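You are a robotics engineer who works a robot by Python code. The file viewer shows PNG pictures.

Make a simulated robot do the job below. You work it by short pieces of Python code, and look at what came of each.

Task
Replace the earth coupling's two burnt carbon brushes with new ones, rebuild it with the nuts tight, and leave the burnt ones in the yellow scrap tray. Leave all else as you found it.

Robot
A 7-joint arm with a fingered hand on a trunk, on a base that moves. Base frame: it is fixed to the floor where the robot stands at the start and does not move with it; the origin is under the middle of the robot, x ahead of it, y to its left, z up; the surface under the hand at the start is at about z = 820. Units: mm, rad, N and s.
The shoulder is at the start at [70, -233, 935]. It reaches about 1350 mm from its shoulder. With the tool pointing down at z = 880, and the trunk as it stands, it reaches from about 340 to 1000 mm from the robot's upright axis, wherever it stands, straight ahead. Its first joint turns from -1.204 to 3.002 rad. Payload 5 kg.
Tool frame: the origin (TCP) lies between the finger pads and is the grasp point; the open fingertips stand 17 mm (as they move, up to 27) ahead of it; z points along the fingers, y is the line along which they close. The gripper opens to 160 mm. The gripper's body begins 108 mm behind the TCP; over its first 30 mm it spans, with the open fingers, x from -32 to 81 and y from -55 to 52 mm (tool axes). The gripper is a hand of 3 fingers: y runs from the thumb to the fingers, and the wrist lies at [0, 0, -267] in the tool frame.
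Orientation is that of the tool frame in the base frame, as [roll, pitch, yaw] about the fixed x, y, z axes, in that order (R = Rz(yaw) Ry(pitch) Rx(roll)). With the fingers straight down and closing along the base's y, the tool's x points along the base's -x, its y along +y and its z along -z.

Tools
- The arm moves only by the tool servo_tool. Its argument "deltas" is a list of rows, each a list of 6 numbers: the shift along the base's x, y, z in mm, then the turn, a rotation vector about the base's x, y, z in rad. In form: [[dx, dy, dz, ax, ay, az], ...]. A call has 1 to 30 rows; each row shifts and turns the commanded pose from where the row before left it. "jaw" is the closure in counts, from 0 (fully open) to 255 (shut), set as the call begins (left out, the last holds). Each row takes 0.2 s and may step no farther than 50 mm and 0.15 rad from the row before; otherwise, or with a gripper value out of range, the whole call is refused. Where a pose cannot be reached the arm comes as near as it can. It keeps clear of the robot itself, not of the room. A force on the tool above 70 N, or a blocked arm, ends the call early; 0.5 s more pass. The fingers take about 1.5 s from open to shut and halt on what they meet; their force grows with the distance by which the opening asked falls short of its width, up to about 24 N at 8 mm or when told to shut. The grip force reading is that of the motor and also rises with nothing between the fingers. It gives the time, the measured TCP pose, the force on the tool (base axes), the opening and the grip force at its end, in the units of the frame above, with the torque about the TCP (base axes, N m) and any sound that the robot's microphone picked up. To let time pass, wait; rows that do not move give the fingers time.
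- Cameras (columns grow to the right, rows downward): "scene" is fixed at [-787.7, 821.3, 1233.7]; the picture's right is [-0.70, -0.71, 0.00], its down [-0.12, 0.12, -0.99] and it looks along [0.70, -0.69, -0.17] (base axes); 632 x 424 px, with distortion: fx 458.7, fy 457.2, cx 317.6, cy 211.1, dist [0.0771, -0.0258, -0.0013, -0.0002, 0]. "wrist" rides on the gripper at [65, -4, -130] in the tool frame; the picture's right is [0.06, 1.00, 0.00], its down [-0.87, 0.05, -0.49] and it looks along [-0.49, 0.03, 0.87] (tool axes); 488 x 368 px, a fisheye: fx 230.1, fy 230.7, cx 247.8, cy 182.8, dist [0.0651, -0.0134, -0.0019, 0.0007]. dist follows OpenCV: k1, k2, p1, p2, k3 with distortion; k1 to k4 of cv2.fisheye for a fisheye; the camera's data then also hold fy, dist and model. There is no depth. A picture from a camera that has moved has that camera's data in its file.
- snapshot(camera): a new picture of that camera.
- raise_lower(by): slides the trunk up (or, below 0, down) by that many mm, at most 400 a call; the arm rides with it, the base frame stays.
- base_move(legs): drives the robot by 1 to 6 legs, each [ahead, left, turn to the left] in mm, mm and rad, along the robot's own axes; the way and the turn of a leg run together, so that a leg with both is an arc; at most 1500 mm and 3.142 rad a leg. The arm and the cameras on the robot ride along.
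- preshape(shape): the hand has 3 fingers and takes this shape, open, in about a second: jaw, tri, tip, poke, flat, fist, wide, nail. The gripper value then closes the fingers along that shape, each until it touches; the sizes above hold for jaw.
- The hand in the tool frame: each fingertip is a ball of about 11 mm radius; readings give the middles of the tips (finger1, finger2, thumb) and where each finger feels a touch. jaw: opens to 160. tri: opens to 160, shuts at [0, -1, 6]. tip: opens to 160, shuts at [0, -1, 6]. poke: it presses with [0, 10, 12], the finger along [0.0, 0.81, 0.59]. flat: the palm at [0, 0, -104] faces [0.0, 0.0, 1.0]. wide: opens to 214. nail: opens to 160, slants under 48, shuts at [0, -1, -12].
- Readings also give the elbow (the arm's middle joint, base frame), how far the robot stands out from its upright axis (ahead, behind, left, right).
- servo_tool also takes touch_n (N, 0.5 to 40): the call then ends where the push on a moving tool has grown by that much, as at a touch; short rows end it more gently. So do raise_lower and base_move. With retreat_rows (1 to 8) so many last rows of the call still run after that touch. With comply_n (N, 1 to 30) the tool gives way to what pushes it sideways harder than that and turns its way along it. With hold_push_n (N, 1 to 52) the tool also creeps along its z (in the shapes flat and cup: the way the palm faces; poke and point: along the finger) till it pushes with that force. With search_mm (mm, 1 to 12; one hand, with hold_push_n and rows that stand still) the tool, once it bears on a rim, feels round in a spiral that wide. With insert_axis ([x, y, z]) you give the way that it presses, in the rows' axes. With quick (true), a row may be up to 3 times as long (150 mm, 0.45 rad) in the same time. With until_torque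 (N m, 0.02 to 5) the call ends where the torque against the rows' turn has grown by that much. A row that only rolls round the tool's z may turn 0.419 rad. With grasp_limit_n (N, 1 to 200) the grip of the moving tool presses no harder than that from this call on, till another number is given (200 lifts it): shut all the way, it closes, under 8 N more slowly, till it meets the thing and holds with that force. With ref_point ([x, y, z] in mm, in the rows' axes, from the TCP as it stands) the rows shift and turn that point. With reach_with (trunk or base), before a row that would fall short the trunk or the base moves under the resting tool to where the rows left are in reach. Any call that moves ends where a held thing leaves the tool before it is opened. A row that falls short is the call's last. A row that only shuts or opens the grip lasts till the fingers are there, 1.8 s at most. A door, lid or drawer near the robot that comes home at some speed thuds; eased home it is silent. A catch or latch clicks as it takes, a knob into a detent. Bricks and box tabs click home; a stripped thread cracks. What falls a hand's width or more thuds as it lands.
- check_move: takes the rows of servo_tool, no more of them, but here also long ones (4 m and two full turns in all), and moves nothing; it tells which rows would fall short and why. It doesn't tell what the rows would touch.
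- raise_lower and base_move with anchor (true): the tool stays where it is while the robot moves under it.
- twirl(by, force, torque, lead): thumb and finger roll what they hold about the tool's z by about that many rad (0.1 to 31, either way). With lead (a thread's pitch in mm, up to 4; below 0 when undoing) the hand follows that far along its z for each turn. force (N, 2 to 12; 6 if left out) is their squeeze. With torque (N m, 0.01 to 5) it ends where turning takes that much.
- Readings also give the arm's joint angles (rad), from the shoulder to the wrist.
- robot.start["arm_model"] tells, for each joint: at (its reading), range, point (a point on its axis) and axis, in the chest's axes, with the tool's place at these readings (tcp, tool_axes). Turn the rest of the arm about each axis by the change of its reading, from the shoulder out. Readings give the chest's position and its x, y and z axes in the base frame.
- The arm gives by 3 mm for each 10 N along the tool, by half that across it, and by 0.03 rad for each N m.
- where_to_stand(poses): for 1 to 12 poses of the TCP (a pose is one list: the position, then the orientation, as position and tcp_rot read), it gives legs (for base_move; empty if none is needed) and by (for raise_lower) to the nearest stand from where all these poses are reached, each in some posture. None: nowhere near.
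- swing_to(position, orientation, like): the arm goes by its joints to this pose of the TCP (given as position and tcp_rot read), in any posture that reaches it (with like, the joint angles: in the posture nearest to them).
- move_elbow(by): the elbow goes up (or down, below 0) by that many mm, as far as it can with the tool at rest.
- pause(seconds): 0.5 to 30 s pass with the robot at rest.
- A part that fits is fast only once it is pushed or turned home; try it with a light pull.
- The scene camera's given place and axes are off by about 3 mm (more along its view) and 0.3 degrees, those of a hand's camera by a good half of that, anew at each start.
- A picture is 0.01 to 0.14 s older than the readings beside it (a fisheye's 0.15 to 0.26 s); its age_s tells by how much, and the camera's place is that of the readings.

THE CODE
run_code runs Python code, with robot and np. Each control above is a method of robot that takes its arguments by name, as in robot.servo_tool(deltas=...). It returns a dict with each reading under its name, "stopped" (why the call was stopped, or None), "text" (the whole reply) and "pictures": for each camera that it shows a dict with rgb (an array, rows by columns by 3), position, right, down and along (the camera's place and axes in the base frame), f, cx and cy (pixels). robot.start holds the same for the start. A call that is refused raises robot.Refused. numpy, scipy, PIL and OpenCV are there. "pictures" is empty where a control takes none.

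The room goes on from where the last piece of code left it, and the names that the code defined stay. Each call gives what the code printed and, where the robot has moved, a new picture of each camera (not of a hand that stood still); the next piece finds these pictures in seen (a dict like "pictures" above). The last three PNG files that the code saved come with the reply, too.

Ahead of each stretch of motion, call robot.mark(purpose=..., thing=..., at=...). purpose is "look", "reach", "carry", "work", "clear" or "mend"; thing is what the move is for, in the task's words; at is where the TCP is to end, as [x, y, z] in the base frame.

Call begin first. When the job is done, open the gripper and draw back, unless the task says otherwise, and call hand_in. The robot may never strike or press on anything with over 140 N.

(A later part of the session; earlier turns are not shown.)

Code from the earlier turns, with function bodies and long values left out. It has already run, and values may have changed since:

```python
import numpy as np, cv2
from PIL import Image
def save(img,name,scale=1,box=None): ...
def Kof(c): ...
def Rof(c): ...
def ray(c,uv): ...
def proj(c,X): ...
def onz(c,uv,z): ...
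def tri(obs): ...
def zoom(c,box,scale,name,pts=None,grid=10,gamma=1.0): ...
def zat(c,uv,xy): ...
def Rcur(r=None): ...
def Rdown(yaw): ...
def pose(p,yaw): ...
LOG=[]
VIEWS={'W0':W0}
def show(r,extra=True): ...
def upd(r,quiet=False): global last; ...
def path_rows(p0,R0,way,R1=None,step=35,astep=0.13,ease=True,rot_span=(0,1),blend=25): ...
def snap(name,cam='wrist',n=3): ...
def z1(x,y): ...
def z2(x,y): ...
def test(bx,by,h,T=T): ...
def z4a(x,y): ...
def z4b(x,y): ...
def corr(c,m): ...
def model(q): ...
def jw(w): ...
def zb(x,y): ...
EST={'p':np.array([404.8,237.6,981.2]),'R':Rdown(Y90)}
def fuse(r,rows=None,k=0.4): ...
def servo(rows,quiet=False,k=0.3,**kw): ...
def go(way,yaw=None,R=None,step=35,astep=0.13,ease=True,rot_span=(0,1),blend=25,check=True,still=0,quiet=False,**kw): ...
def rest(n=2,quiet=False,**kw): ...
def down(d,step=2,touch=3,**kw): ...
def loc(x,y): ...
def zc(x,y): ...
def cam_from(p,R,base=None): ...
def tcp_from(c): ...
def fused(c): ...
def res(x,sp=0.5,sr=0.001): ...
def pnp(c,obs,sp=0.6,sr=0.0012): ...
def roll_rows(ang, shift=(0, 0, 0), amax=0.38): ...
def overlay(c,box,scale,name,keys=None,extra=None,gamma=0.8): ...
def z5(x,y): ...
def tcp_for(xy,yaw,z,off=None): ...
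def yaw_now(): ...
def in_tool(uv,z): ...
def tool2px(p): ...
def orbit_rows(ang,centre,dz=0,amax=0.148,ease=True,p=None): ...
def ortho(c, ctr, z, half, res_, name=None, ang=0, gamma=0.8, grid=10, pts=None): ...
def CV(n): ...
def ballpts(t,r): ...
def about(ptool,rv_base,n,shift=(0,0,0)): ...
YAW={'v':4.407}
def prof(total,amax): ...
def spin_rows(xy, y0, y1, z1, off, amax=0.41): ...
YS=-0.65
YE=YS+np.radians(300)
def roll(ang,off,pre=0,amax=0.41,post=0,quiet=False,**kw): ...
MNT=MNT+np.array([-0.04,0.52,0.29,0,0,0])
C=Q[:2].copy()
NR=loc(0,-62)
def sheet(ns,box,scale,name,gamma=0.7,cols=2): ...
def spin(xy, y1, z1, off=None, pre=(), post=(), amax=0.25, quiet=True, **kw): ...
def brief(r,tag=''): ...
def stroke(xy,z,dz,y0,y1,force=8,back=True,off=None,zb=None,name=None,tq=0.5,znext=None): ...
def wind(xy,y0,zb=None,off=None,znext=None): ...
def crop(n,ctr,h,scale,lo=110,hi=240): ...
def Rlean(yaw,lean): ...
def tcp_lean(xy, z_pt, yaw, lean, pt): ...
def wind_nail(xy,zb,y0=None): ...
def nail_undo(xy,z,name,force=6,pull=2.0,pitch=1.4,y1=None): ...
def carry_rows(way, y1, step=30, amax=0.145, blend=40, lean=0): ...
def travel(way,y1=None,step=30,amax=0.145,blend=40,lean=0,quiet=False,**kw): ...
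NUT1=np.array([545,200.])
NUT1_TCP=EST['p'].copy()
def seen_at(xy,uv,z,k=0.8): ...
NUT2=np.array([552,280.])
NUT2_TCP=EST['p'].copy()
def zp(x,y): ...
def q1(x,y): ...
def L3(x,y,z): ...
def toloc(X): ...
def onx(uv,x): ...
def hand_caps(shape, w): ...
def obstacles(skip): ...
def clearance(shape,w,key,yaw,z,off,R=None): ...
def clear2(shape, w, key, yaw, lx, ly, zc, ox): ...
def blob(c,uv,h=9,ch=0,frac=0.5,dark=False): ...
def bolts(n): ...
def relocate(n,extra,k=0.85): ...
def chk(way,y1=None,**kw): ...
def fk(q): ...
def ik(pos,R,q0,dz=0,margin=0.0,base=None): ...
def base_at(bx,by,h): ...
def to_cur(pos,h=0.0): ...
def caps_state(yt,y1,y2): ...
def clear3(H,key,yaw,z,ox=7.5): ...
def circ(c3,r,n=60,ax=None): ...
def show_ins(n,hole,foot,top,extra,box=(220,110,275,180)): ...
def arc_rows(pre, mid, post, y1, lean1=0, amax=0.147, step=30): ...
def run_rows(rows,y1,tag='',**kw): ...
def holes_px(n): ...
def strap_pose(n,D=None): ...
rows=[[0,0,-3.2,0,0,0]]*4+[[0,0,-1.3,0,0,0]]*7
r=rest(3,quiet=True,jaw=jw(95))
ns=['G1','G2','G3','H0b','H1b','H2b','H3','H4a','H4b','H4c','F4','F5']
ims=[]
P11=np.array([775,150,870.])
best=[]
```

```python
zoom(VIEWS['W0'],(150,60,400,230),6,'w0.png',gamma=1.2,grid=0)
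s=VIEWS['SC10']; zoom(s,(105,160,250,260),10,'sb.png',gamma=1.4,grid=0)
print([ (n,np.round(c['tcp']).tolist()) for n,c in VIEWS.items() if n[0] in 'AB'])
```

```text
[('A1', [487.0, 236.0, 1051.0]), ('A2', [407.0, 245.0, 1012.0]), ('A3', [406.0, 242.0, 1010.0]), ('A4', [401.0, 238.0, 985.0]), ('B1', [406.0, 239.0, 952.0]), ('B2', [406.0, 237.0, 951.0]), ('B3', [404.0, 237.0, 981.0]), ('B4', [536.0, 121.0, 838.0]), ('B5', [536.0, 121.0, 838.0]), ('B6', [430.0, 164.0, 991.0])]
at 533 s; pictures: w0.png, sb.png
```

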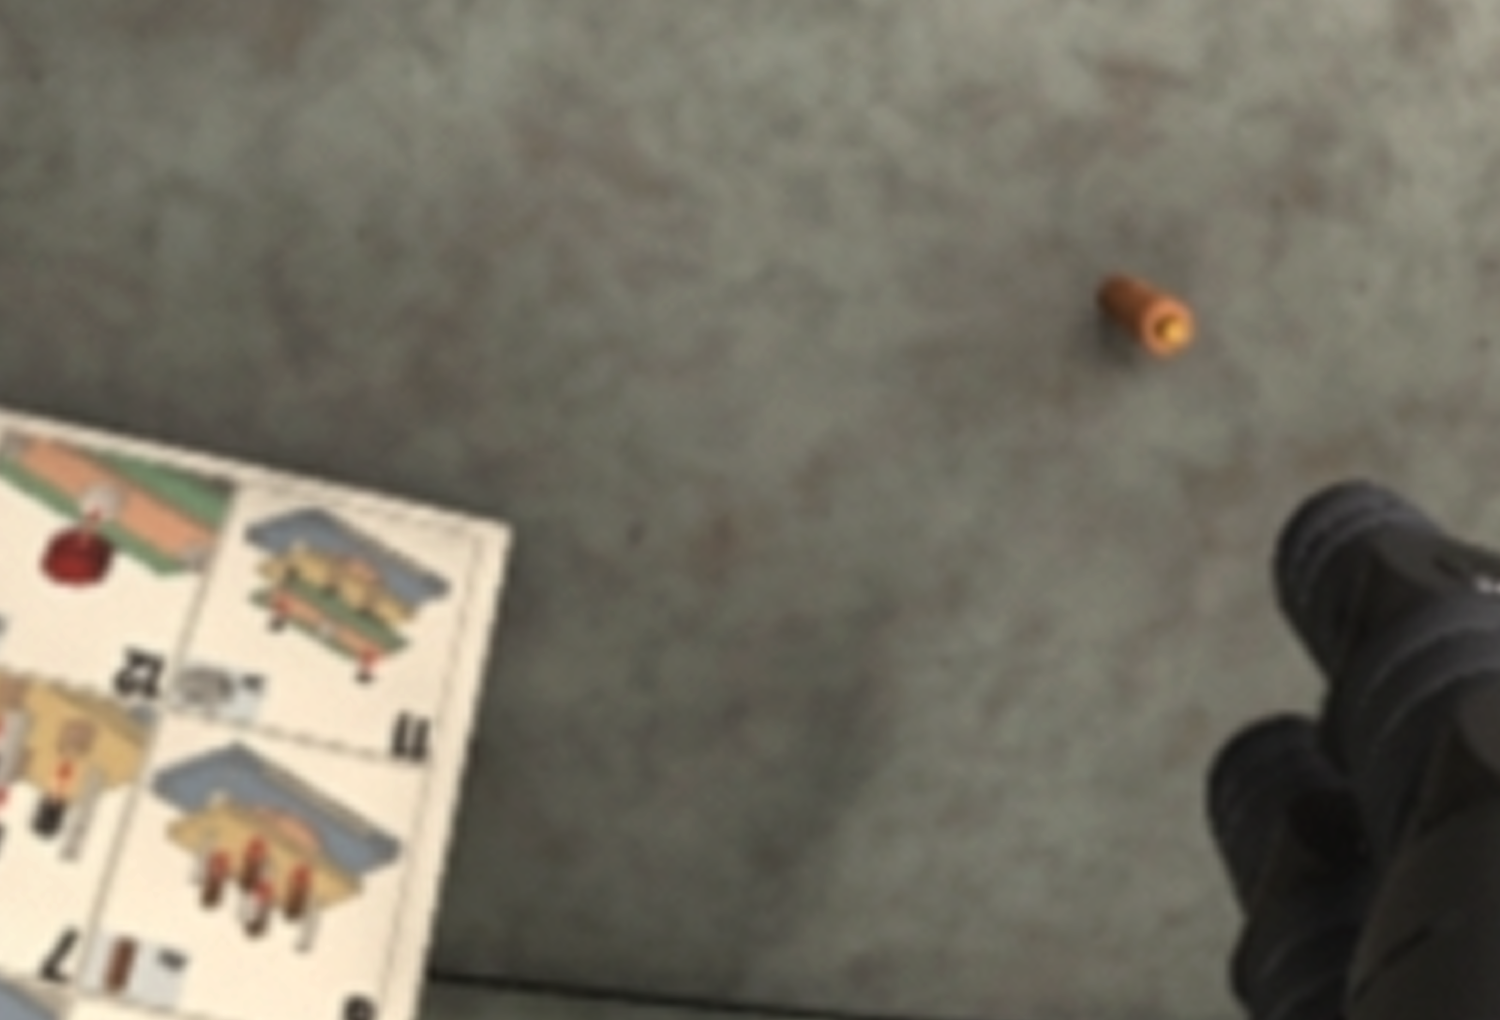

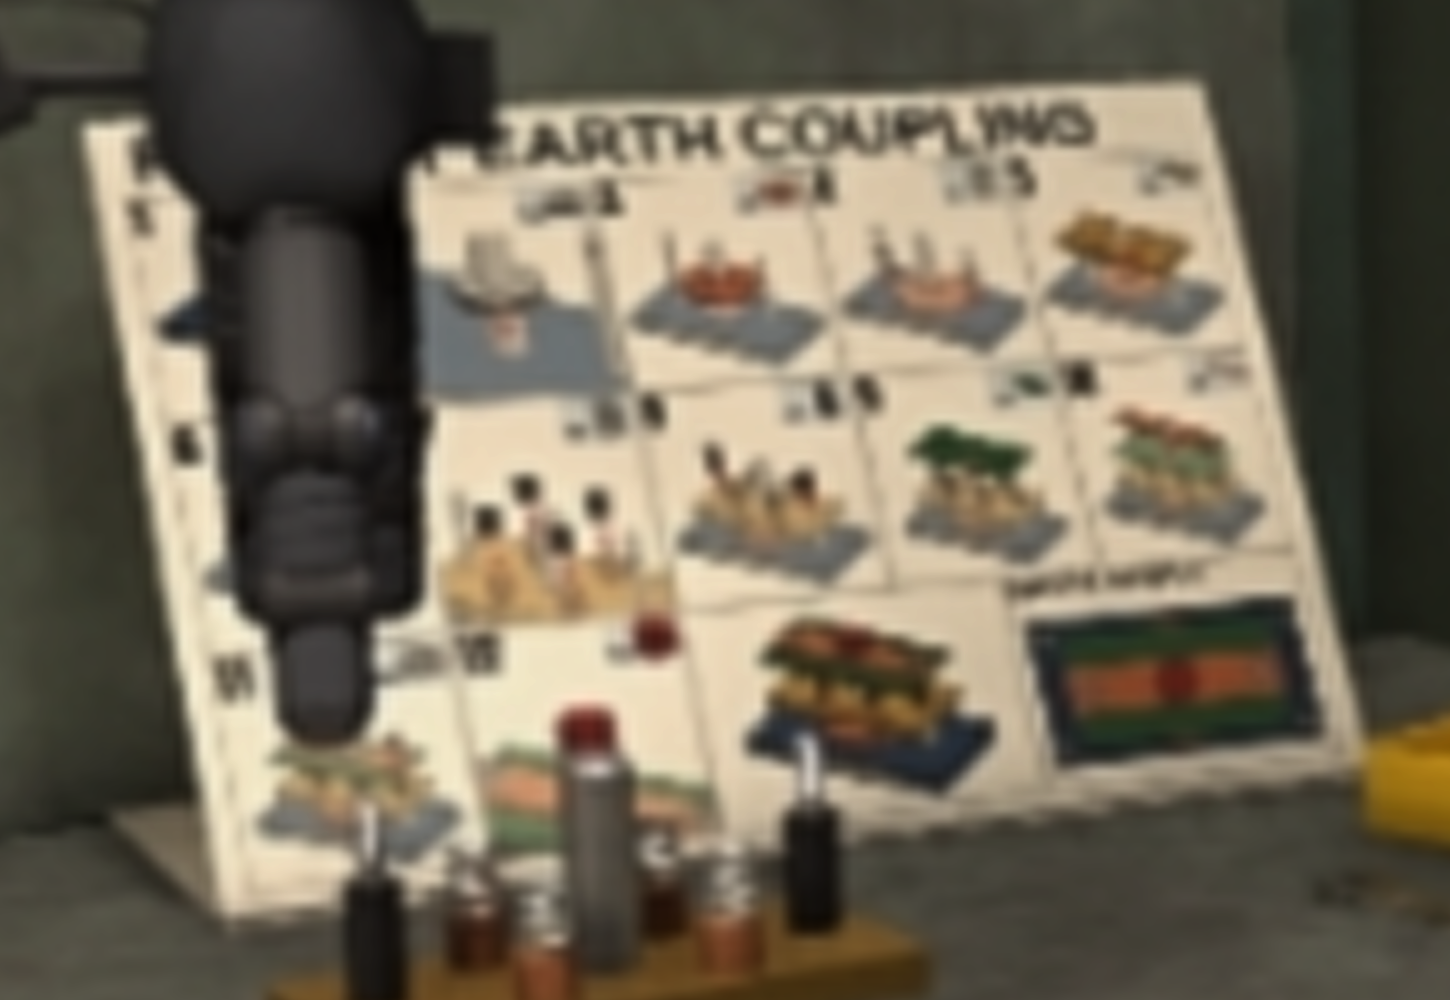

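```python
cc=relocate('U6',[('studR',(249.6,65.6)),('spindle',(242.4,181.7))]) if False else CV('U6')
print(onz(cc,[(114.5,97.5)],826.6))
OF2=np.array([-7.5,-0.2,0])
YP=2.2+2*np.pi/3
p0=EST['p'].copy()
robot.mark(purpose='clear',thing='green top plate with copper strap',at=list(map(float,p0+[25,-8,55])))
r=travel([p0+[0,0,38],p0+[25,-8,55]],step=18,blend=12)
r=upd(robot.preshape(shape='nail'),True)
tg=tcp_for(NUT1,YP,838,OF2)
robot.mark(purpose='reach',thing='first nut',at=list(map(float,tcp_for(NUT1,YP,819,OF2))))
rows=arc_rows([],[[500,218,990],[tg[0],tg[1],950],[tg[0],tg[1],915]],[tg],YP,step=26)
r=run_rows(rows,YP,jaw=jw(20))
r=rest(2,quiet=True); brief(r)
c=snap('V0',n=3); zoom(c,(194,115,304,225),8,'v0.png',gamma=0.8,pts=tool2px([[-7.5,-0.2,EST['p'][2]-826.6]])); print(EST['p'])
```

```text
[[545.2 201.9 826.6]]
travel t 534.3 pos [427.5, 232.5, 985.6] F [-0.6, 0.4, -0.6] M [-0.03, -0.03, -0.03] gf 0.1 tips [[14.0, 58.3, 6.2], [-14.1, 58.1, 5.4], [0.3, -58.6, 4.6]] touch None  
 t 541.1 pos [549.9, 207.4, 837.9] F [0.3, 0.4, 0.5] M [-0.01, 0.0, -0.02] gf 0.0 tips [[14.9, 20.1, -11.8], [-15.1, 20.0, -12.1], [-0.4, -21.5, -13.2]] touch None  
 t 541.6 pos [549.8, 207.3, 838.0] F [0.2, 0.9, -0.2] M [0.01, 0.02, -0.02] gf 0.1 tips [[14.9, 20.1, -11.8], [-15.1, 20.0, -12.1], [-0.4, -21.5, -13.2]] touch None  
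[549.2 207.1 838. ]
at 542 s; pictures: scene, wrist, v0.png
```

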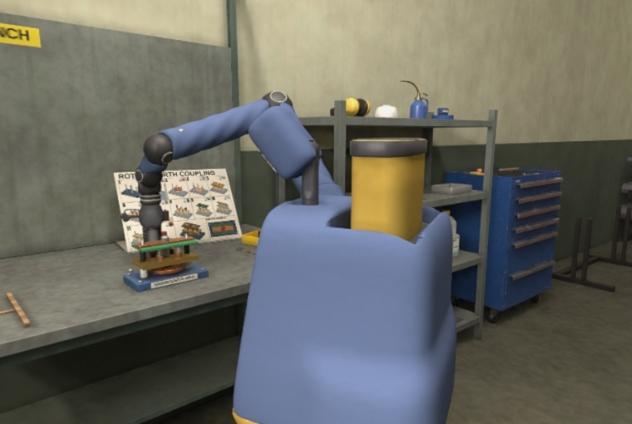

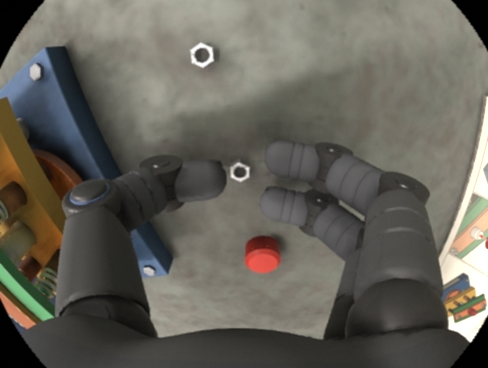

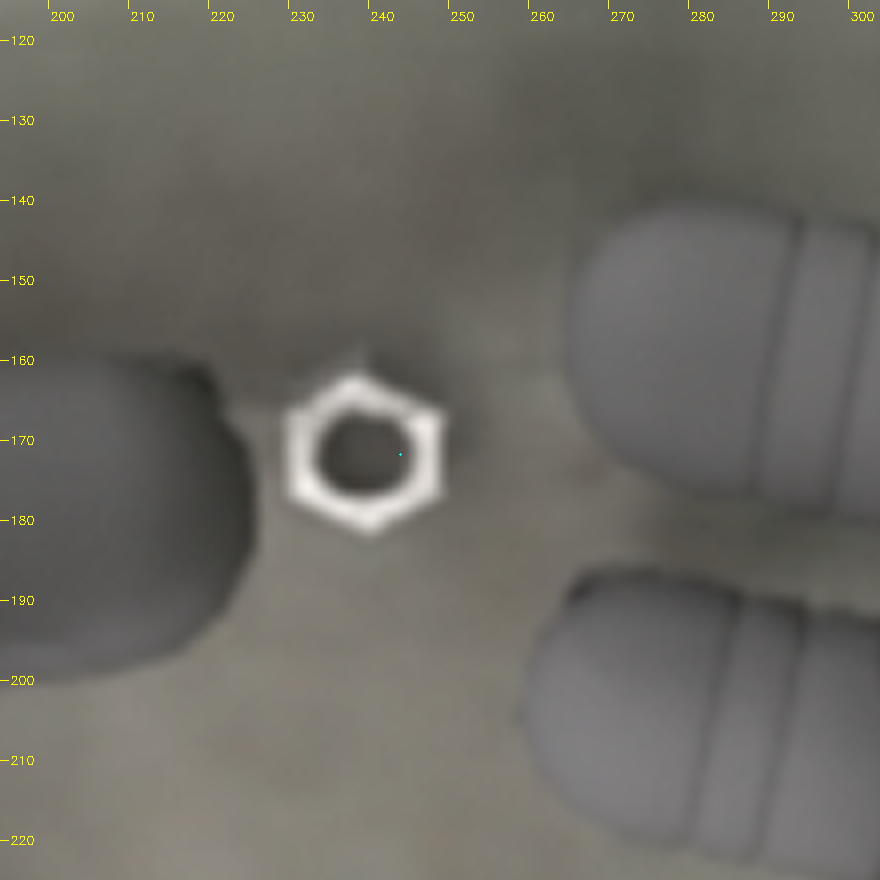

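```python
def hexpose(corners,z):
    P=np.array([in_tool(u,z) for u in corners]); c=P.mean(0); a=np.arctan2(P[:,1]-c[1],P[:,0]-c[0])
    ang=np.angle(np.exp(6j*a).mean())/6
    return c,ang,np.linalg.norm(P-c,axis=1).mean()
zt=EST['p'][2]-826.6
c3,ang,rad=hexpose([(238.4,161.5),(249.4,166.5),(249.2,177.2),(240.2,181.9),(230.0,177.5),(229.7,166.3)],zt); print(c3,ang,rad)
w=EST['p']+EST['R'].apply(c3); NUT1=w[:2]
y1=YAW['v']-ang; print(NUT1,y1)
tg=tcp_for(NUT1,y1,823.5,OF2)
r=go([np.r_[tg[:2],830],tg],yaw=y1,step=5,astep=0.05,blend=2,still=1,quiet=True,touch_n=3); YAW['v']=y1; brief(r)
c=snap('V1',n=3); zoom(c,(204,135,294,225),9,'v1.png',gamma=0.7,pts=tool2px([[-7.5,-0.2,EST['p'][2]-826.6]])); print(EST['p'])
```

```text
[-7.8 -3.3 11.4] -0.08286233099285091 7.896844843979268
[543.  201.3] 4.377257433386047
 t 542.8 pos [545.8, 209.2, 822.6] F [-0.5, -0.3, 0.1] M [0.02, -0.02, 0.0] gf 0.0 tips [[14.9, 20.1, -11.8], [-15.1, 20.0, -12.1], [-0.4, -21.5, -13.2]] touch None  
[545.7 208.6 823.2]
at 543 s; pictures: scene, wrist, v1.png
```

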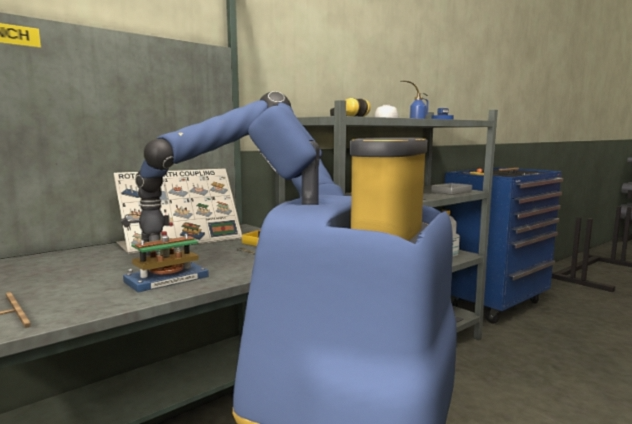

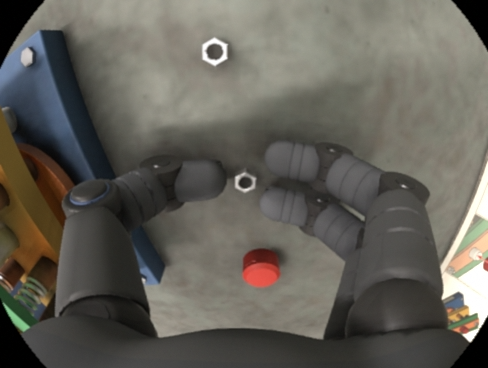

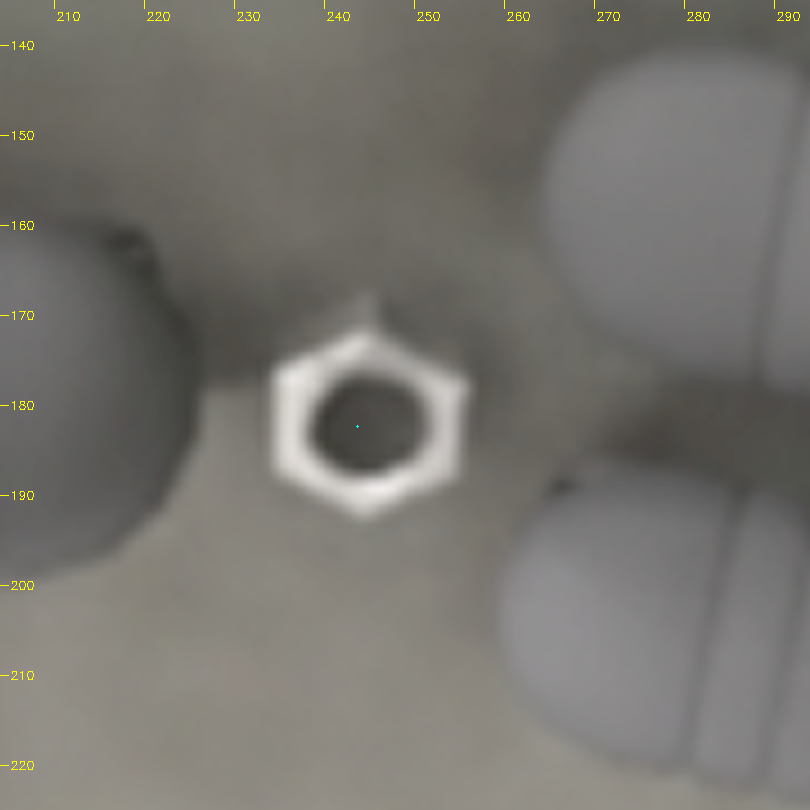

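```python
d=EST['R'].apply([0,0.5,0])
r=servo([[d[0],d[1],-1.5,0,0,0]]+[[0,0,-1.2,0,0,0]]*5,True,touch_n=2.5); brief(r)
r=rest(6,quiet=True,jaw=255,grasp_limit_n=6,hold_push_n=2.5); fuse(r); brief(r)
snap('V2',n=2)
sheet(['V1','V2'],(204,135,294,225),7,'s.png'); print(EST['p'])
```

```text
t 544.5 pos [547.5, 208.4, 819.3] F [-0.2, -0.1, 1.1] M [-0.05, 0.01, 0.0] gf 0.1 tips [[14.9, 20.1, -11.8], [-15.1, 20.0, -12.1], [-0.4, -21.5, -13.2]] touch [None, [-14.3, 19.3, -1.1], [-0.3, -21.7, -0.6]] stopped in row 6: the force on the tool changed by as much as was asked; the commanded pose now lies on the row's line, as far along as the tool got 
 t 546.7 pos [546.2, 209.6, 817.8] F [0.1, -0.7, 1.6] M [-0.01, 0.01, 0.03] gf 5.8 tips [[15.1, 7.7, -12.9], [-14.4, 13.4, -11.6], [-0.3, -14.8, -13.3]] touch [None, [-11.2, 7.3, -4.1], [-5.5, -7.2, -5.5]]  
[546.2 209.6 817.8]
at 547 s; pictures: scene, wrist, s.png
```

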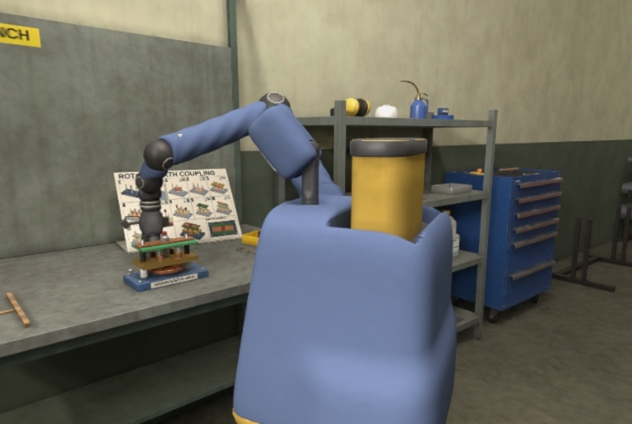

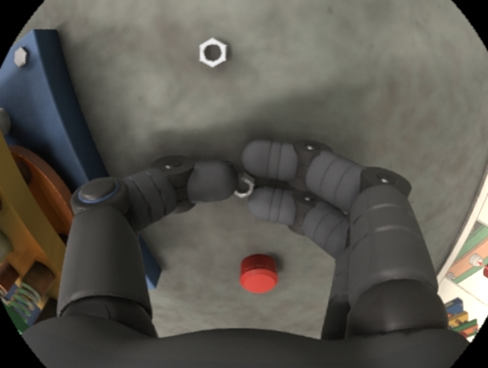

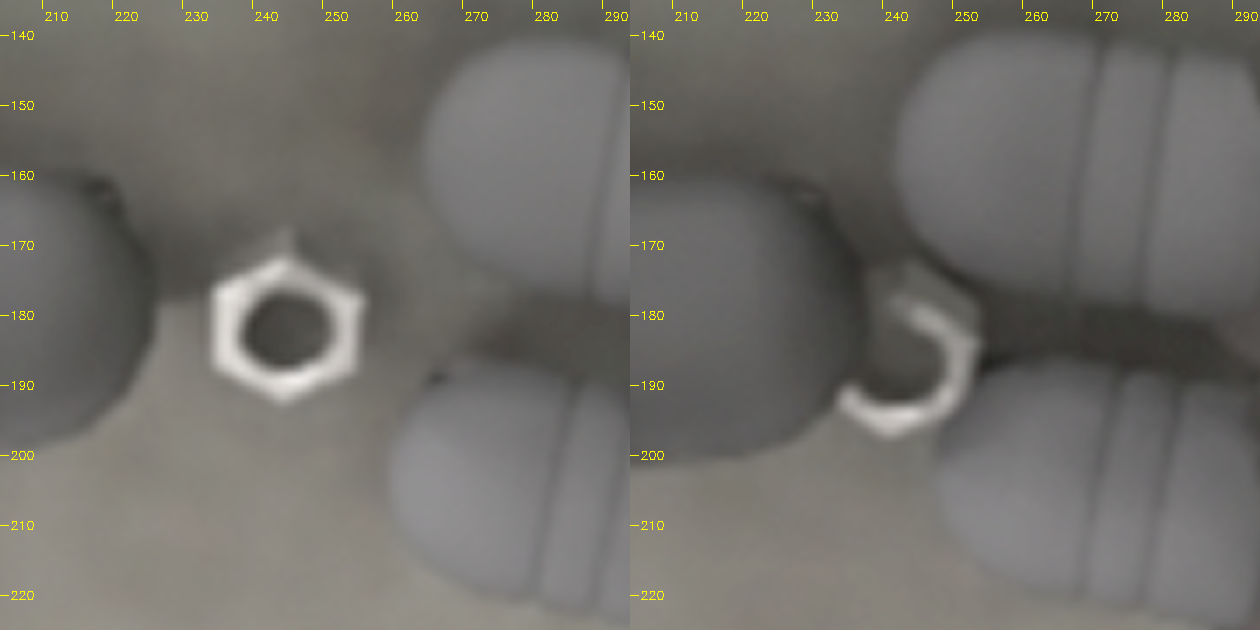

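```python
robot.mark(purpose='carry',thing='first nut',at=list(map(float,tcp_for(NR,4.5,938.5,OF2))))
r=servo([[0,0,4,0,0,0],[0,0,8,0,0,0],[0,0,8,0,0,0],[0,0,8,0,0,0]],True); brief(r)
snap('V3',n=4)
sheet(['V2','V3'],(218,160,268,210),13,'s.png',gamma=0.6); print(EST['p'])
```

```text
t 548.0 pos [545.7, 208.5, 844.8] F [0.1, 0.5, 0.8] M [0.0, 0.02, -0.02] gf 6.4 tips [[15.3, 7.1, -12.7], [-14.8, 14.0, -10.9], [0.0, -14.2, -13.2]] touch [None, [-9.8, 6.4, -2.6], [-6.2, -5.9, -2.2]]  
[546.1 209.3 845.5]
at 548 s; pictures: scene, wrist, s.png
```

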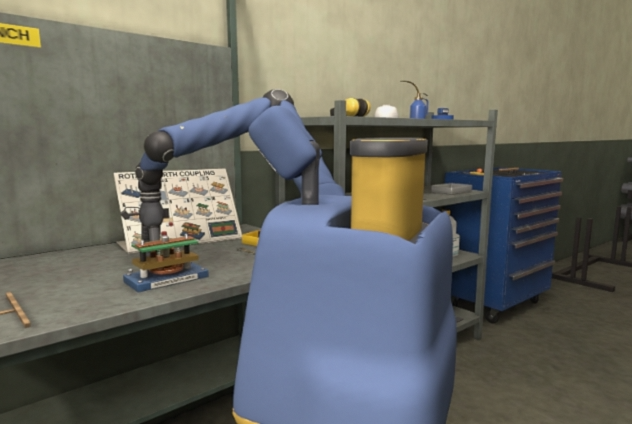

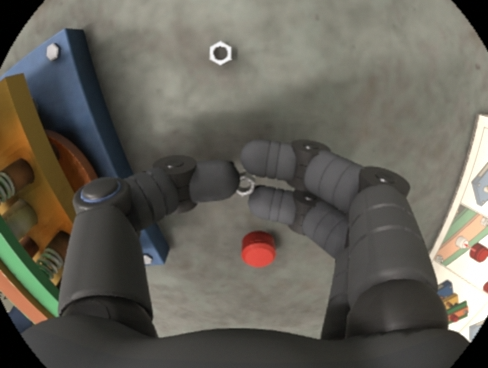

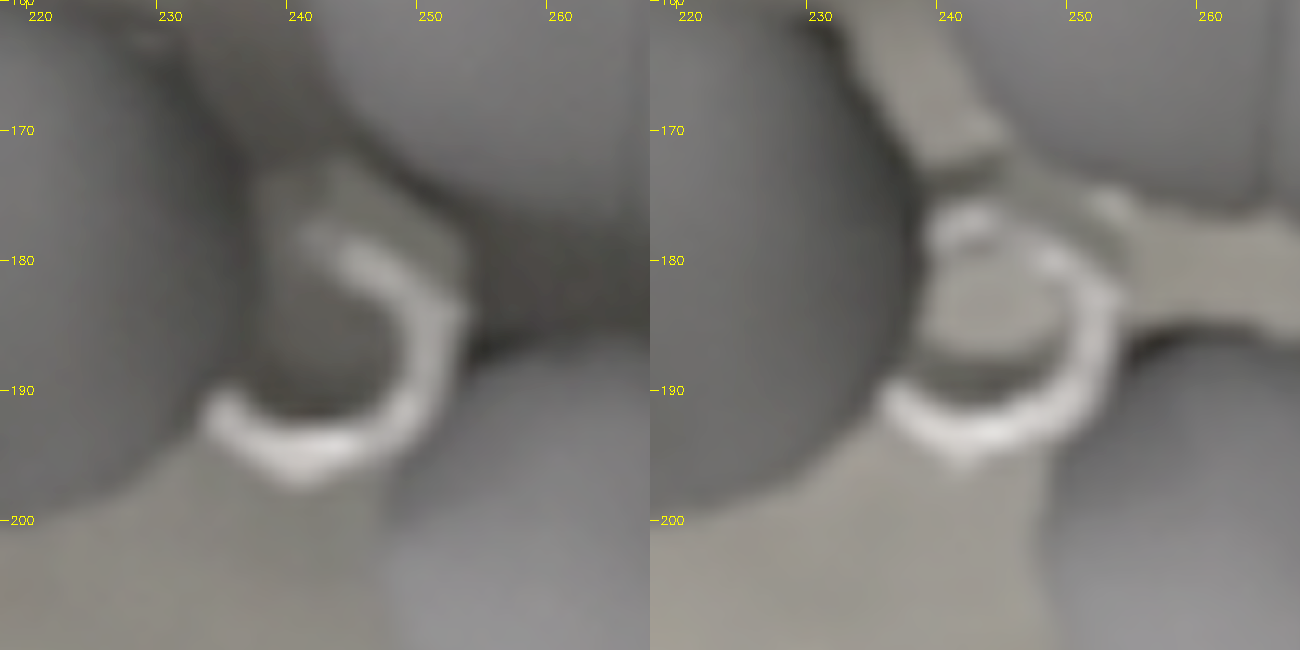

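```python
def hexpts(c3,ang,R=7.7,n=6):
    V=np.array([[c3[0]+R*np.cos(ang+k*np.pi/3),c3[1]+R*np.sin(ang+k*np.pi/3),c3[2]] for k in range(7)])
    return np.vstack([np.linspace(V[k],V[k+1],n,endpoint=False) for k in range(6)])
ZT=-7.4
nt=in_tool((243.7,185.2),ZT); print(nt)
pts=np.vstack([tool2px(hexpts(nt,0.04)),tool2px(hexpts(nt+[0,0,6.3],0.04)),tool2px(circ(nt,4.3,30)),tool2px(circ(nt+[0,0,6.3],4.3,30))])
zoom(VIEWS['V3'],(223,162,263,202),18,'v3.png',gamma=0.6,pts=pts)
YT=4.55
tg=tcp_for(NR,YT,951,[nt[0],nt[1],0]); p0=EST['p'].copy()
r=travel([p0+[-5,0,75],[470,192,968],np.r_[tg[:2]+[8,0],964],tg],YT,step=22,blend=18)
r=rest(2,quiet=True); brief(r)
c=snap('V4',n=4); zoom(c,(204,135,294,225),9,'v4.png',gamma=0.8); print(EST['p']); print([l for l in r['text'].split('\n') if 'allow' in l])
```

```text
[-7.3 -0.1 -7.4]
travel t 551.2 pos [400.3, 184.7, 951.0] F [-1.5, 0.0, 0.1] M [0.02, -0.02, 0.04] gf 6.3 tips [[15.3, 7.1, -12.7], [-14.8, 14.0, -10.9], [0.2, -14.6, -13.2]] touch [None, [-8.7, 5.9, -1.4], [-6.1, -6.7, -3.7]]  
 t 551.7 pos [400.4, 184.7, 951.2] F [-0.2, -0.5, 0.6] M [0.02, -0.03, 0.02] gf 6.3 tips [[15.3, 7.1, -12.7], [-14.8, 14.0, -10.9], [0.2, -14.6, -13.2]] touch [None, [-9.3, 5.8, -2.3], [-6.4, -7.2, -3.3]]  
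[400.3 185.  951.1]
["joints allow a turn about the tool's z of: [5.411, -0.524]"]
at 552 s; pictures: scene, wrist, v3.png, v4.png
```

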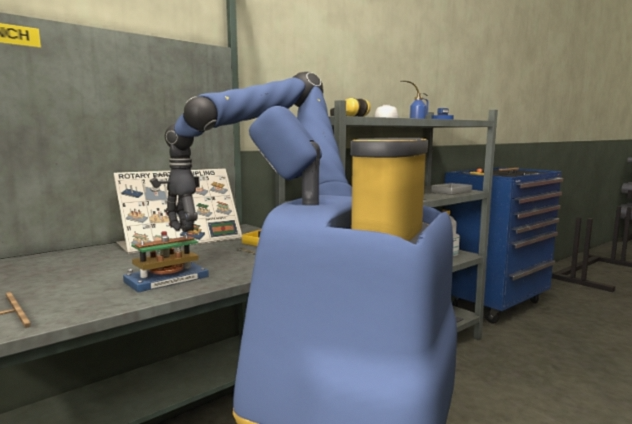

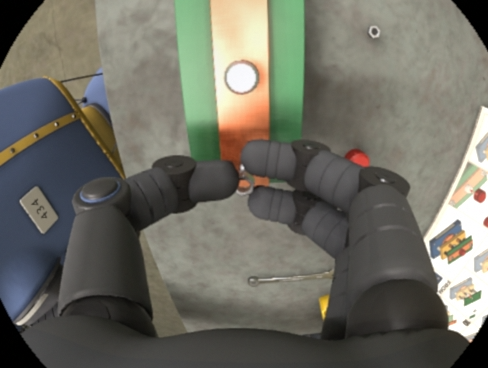

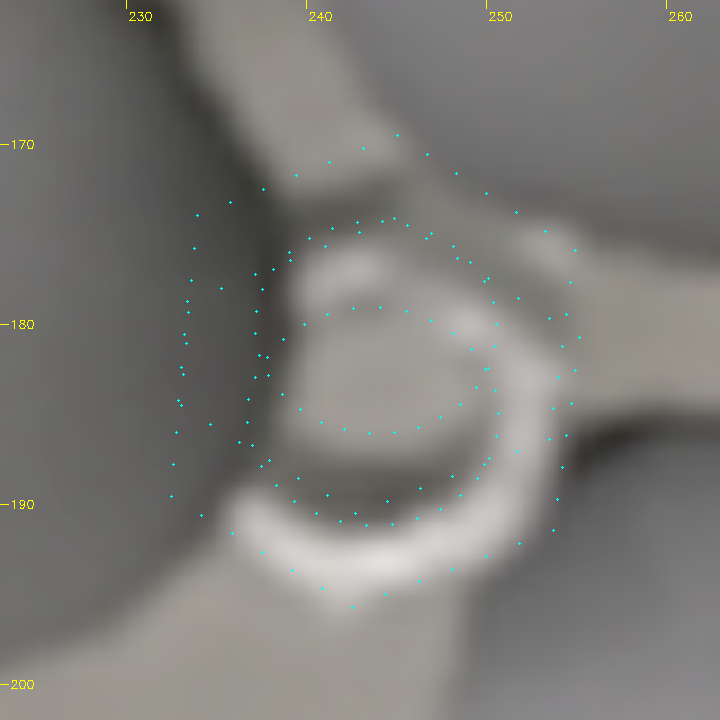

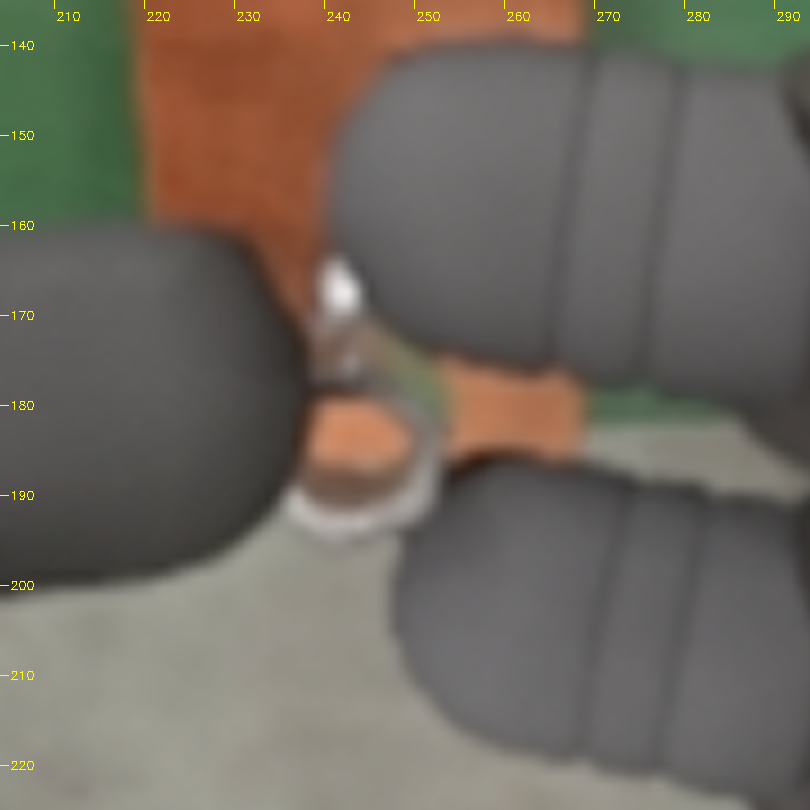

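```python
def disc(n,uv,h=24,thr=None):
    # centre and radius of the bright spindle top
    g=VIEWS[n]['rgb'][...,2].astype(np.float32); u,v=uv; S=6
    M=np.array([[S,0,-(u-h)*S],[0,S,-(v-h)*S]],float); p=cv2.warpAffine(g,M,(2*h*S,2*h*S),flags=cv2.INTER_CUBIC)
    c0=p[h*S-12:h*S+12,h*S-12:h*S+12].mean(); t=thr or 0.78*c0
    k,lab=cv2.connectedComponents((p>t).astype(np.uint8)); m=lab==lab[h*S,h*S]
    ys,xs=np.nonzero(m); return np.array([xs.mean()/S+u-h,ys.mean()/S+v-h]),np.sqrt(m.sum()/np.pi)/S
uv,rr=disc('V4',(241,77)); print(uv,rr)
cc=corr(cam_from(EST['p'],EST['R']),MNT)
Xs=onz(cc,[uv],948.5)[0]; print('spindle seen at',Xs,'model',C)
p_est=EST['p'].copy(); p_est[:2]+=C-Xs[:2]
cc=corr(cam_from(p_est,EST['R']),MNT)
def edge(a,b,z,n=25): return np.c_[np.linspace(loc(*a),loc(*b),n),np.full(n,z)]
mod=np.vstack([edge((-16.9,-77.8),(-16.9,30),933.3,60),edge((16.9,-77.8),(16.9,30),933.3,60),edge((-16.9,-77.8),(16.9,-77.8),933.3),edge((-39.9,-77.8),(39.9,-77.8),928.5,40),edge((-39.9,-77.8),(-39.9,30),928.5,60),edge((39.9,-77.8),(39.9,30),928.5,60),circ(np.r_[C,948.5],8.6),circ(np.r_[NR,947],3.4,20)])
zoom(VIEWS['V4'],(165,10,320,205),6,'v4b.png',pts=proj(cc,mod),gamma=0.9)
nt=in_tool((243.0,185.4),ZT); pts=np.vstack([tool2px(hexpts(nt,0.04)),tool2px(circ(nt,4.3,30)),tool2px(circ(nt+[0,0,5.3],4.3,30))])
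zoom(VIEWS['V4'],(223,162,263,202),18,'v4c.png',gamma=0.8,pts=pts)
nw=p_est+EST['R'].apply(nt); print(p_est,nt,nw,'err',NR-nw[:2])
```

```text
[240.7  77.3] 14.397278544732956
spindle seen at [403.9 240.3 948.5] model [403.4 240.1]
[399.7 184.8 951.1] [-7.4 -0.5 -7.4] [397.9 177.5 958.4] err [1.  0.8]
at 552 s; pictures: v4b.png, v4c.png
```

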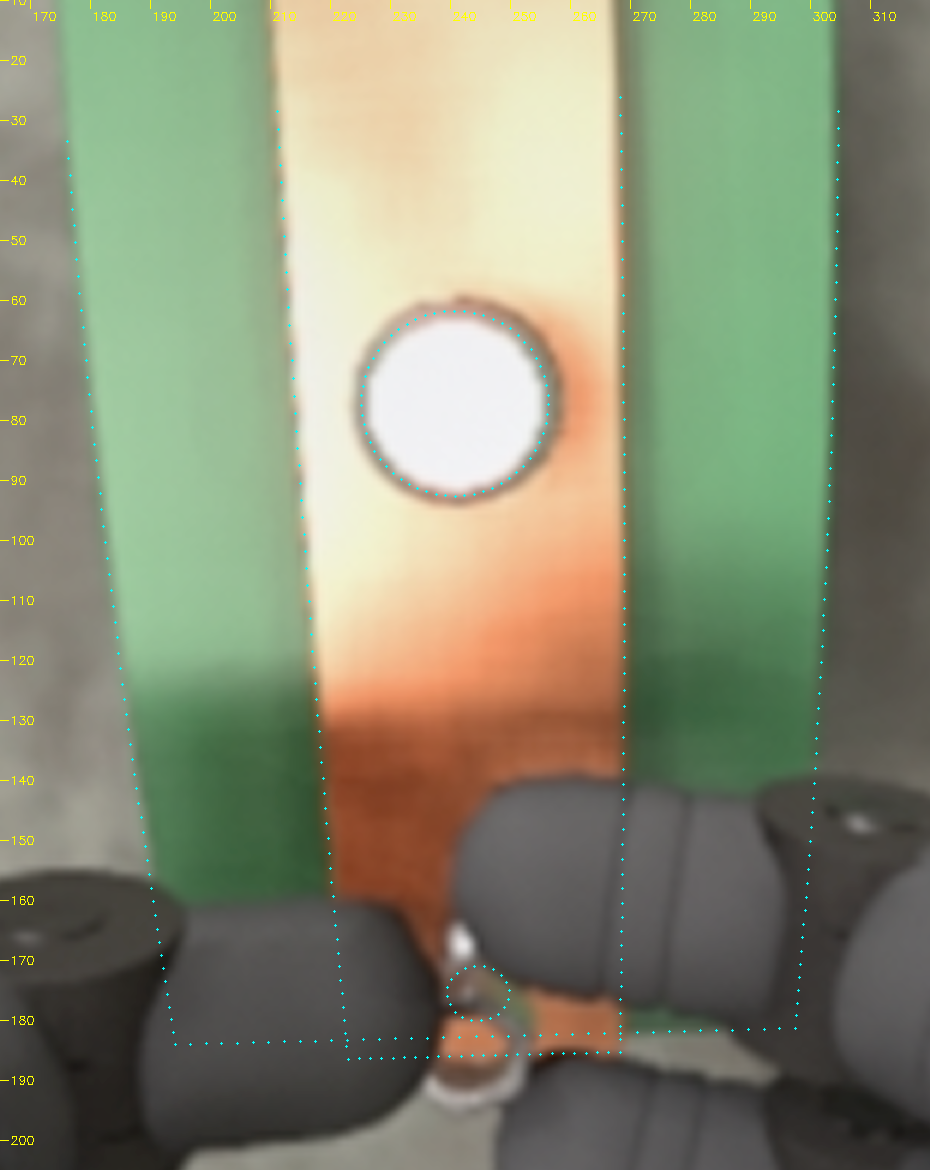

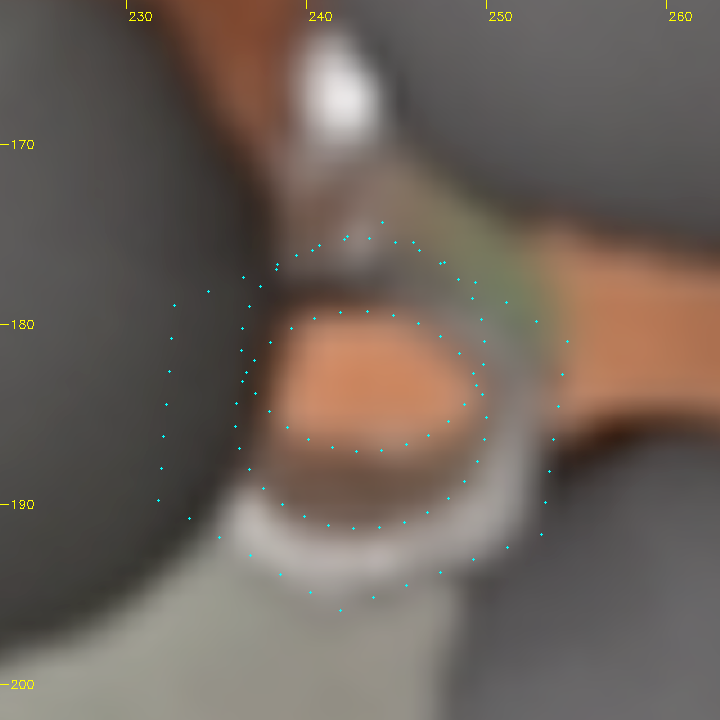

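```python
EST['p']=p_est.copy()
r=servo([[0.7,0.5,-2,0,0,0],[0.3,0.25,-1.6,0,0,0],[0]*6,[0]*6],True,touch_n=1.5,k=0); brief(r)
def nut_check(n,sp_uv,nut_uv,stud,zt=None):
    uv,rr=disc(n,sp_uv)
    cc=corr(cam_from(EST['p'],EST['R']),MNT); Xs=onz(cc,[uv],948.5)[0]
    EST['p'][:2]+=C-Xs[:2]; cc=corr(cam_from(EST['p'],EST['R']),MNT)
    nt=in_tool(nut_uv,ZT if zt is None else zt); nw=EST['p']+EST['R'].apply(nt)
    print('spindle',uv,rr,'shift',C-Xs[:2],'nut in tool',nt,'nut',nw,'err',(stud-nw[:2]).round(2).tolist())
    pts=np.vstack([tool2px(hexpts(nt,0.04)),tool2px(circ(nt,4.3,30)),proj(cc,circ(np.r_[stud,947],3.4,14))])
    zoom(VIEWS[n],(223,162,263,202),18,'nc.png',gamma=0.8,pts=pts)
    return stud-nw[:2]
snap('V5',n=4); e=nut_check('V5',(241,77),(243.0,185.4),NR)
```

```text
t 552.7 pos [400.6, 184.9, 947.4] F [1.2, -0.3, 0.0] M [-0.01, -0.02, 0.03] gf 6.3 tips [[15.3, 7.1, -12.7], [-14.8, 14.0, -10.9], [0.2, -14.6, -13.2]] touch [None, [-9.3, 6.1, -1.9], [-5.8, -6.8, -3.0]]  
spindle [237.8  80. ] 14.872457871266706 shift [0.6 0.3] nut in tool [-7.4 -0.5 -7.4] nut [399.5 178.6 954.8] err [-0.62, -0.32]
at 553 s; pictures: scene, wrist, nc.png
```

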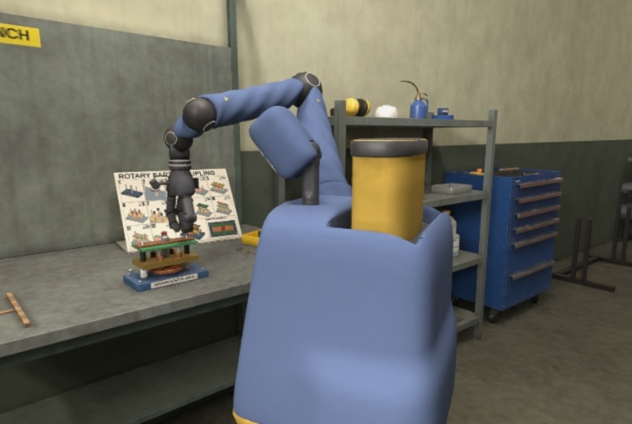

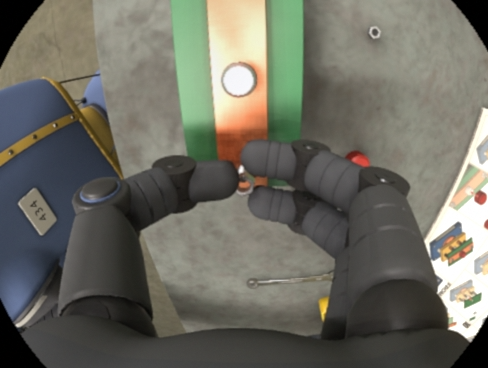

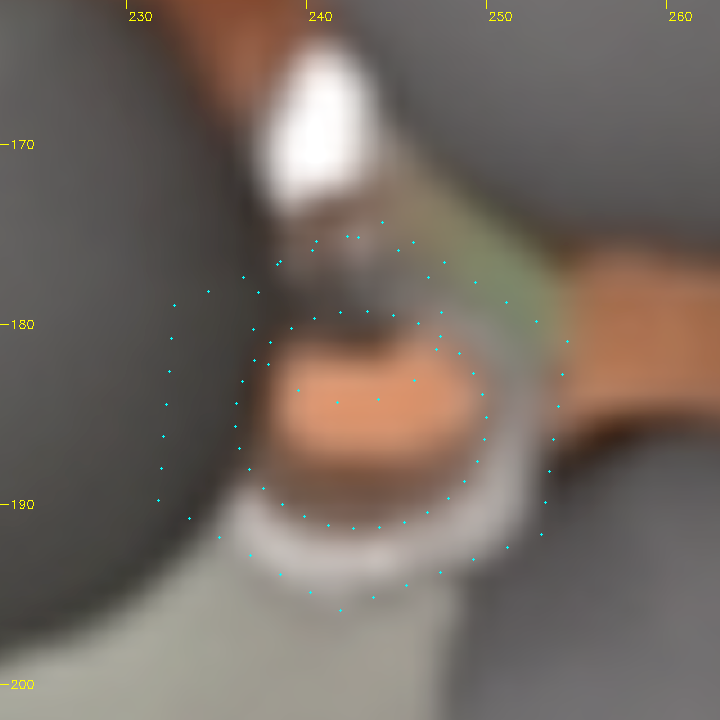

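```python
ims=[]
for n,c in VIEWS.items():
    if n[0] in 'DEF' and 'rot' in c and c.get('model')=='fisheye' and np.linalg.norm(c['tcp'][:2]-NR)<15 and abs(((c['rot'][2]+np.pi)-4.55+np.pi)%(2*np.pi)-np.pi)<0.5:
        cc=CV(n); uv0=proj(cc,np.r_[C,948.5])[0]
        try: uv,rr=disc(n,uv0.round())
        except Exception as ex: continue
        Xs=onz(cc,[uv],948.5)[0]; cc=dict(cc); cc['position']=cc['position']+np.r_[C-Xs[:2],0]
        print(n,c['tcp'],round(c['rot'][2]+np.pi,3),uv,round(rr,2),(C-Xs[:2]))
        s0=proj(cc,np.r_[NR,947])[0]
        zoom(c,(225,140,265,185),10,'/tmp/t.bmp',gamma=1.0,pts=proj(cc,circ(np.r_[NR,947],3.4,14))); im=np.array(Image.open('/tmp/t.bmp')).copy()
        cv2.putText(im,n,(150,440),0,0.7,(0,255,0),2); ims.append(im)
ims=ims[:12]
while len(ims)%4: ims.append(0*ims[0])
Image.fromarray(np.vstack([np.hstack(ims[i:i+4]) for i in range(0,len(ims),4)])).save('s.png')
```

```text
D11 [398.5 170.1 931.4] 4.528 [235.4  49.7] 17.37 [-0.3  0.3]
E1b [399.6 170.3 935.2] 4.594 [245.   50.6] 16.79 [-0.7  1. ]
E1c [398.1 169.5 937.6] 4.593 [244.8  48.8] 16.55 [-0.1  0.4]
E2b [398.9 170.2 939.4] 4.584 [245.2  52. ] 16.27 [-1.4  0.9]
E2c [397.4 170.1 942.8] 4.584 [246.   52.5] 15.86 [-0.3  1.2]
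E3b [397.6 171.6 937.9] 4.593 [245.7  52.4] 16.48 [-0.4 -0.2]
E3c [398.8 170.9 938.5] 4.586 [246.6  53.1] 16.3 [-0.7  1.1]
E4b [397.7 170.5 941.5] 4.589 [246.5  52.1] 16.15 [-0.5  0.4]
E4c [397.8 171.8 945.6] 4.589 [245.6  51.9] 15.46 [0.3 0.2]
at 553 s; pictures: s.png
```

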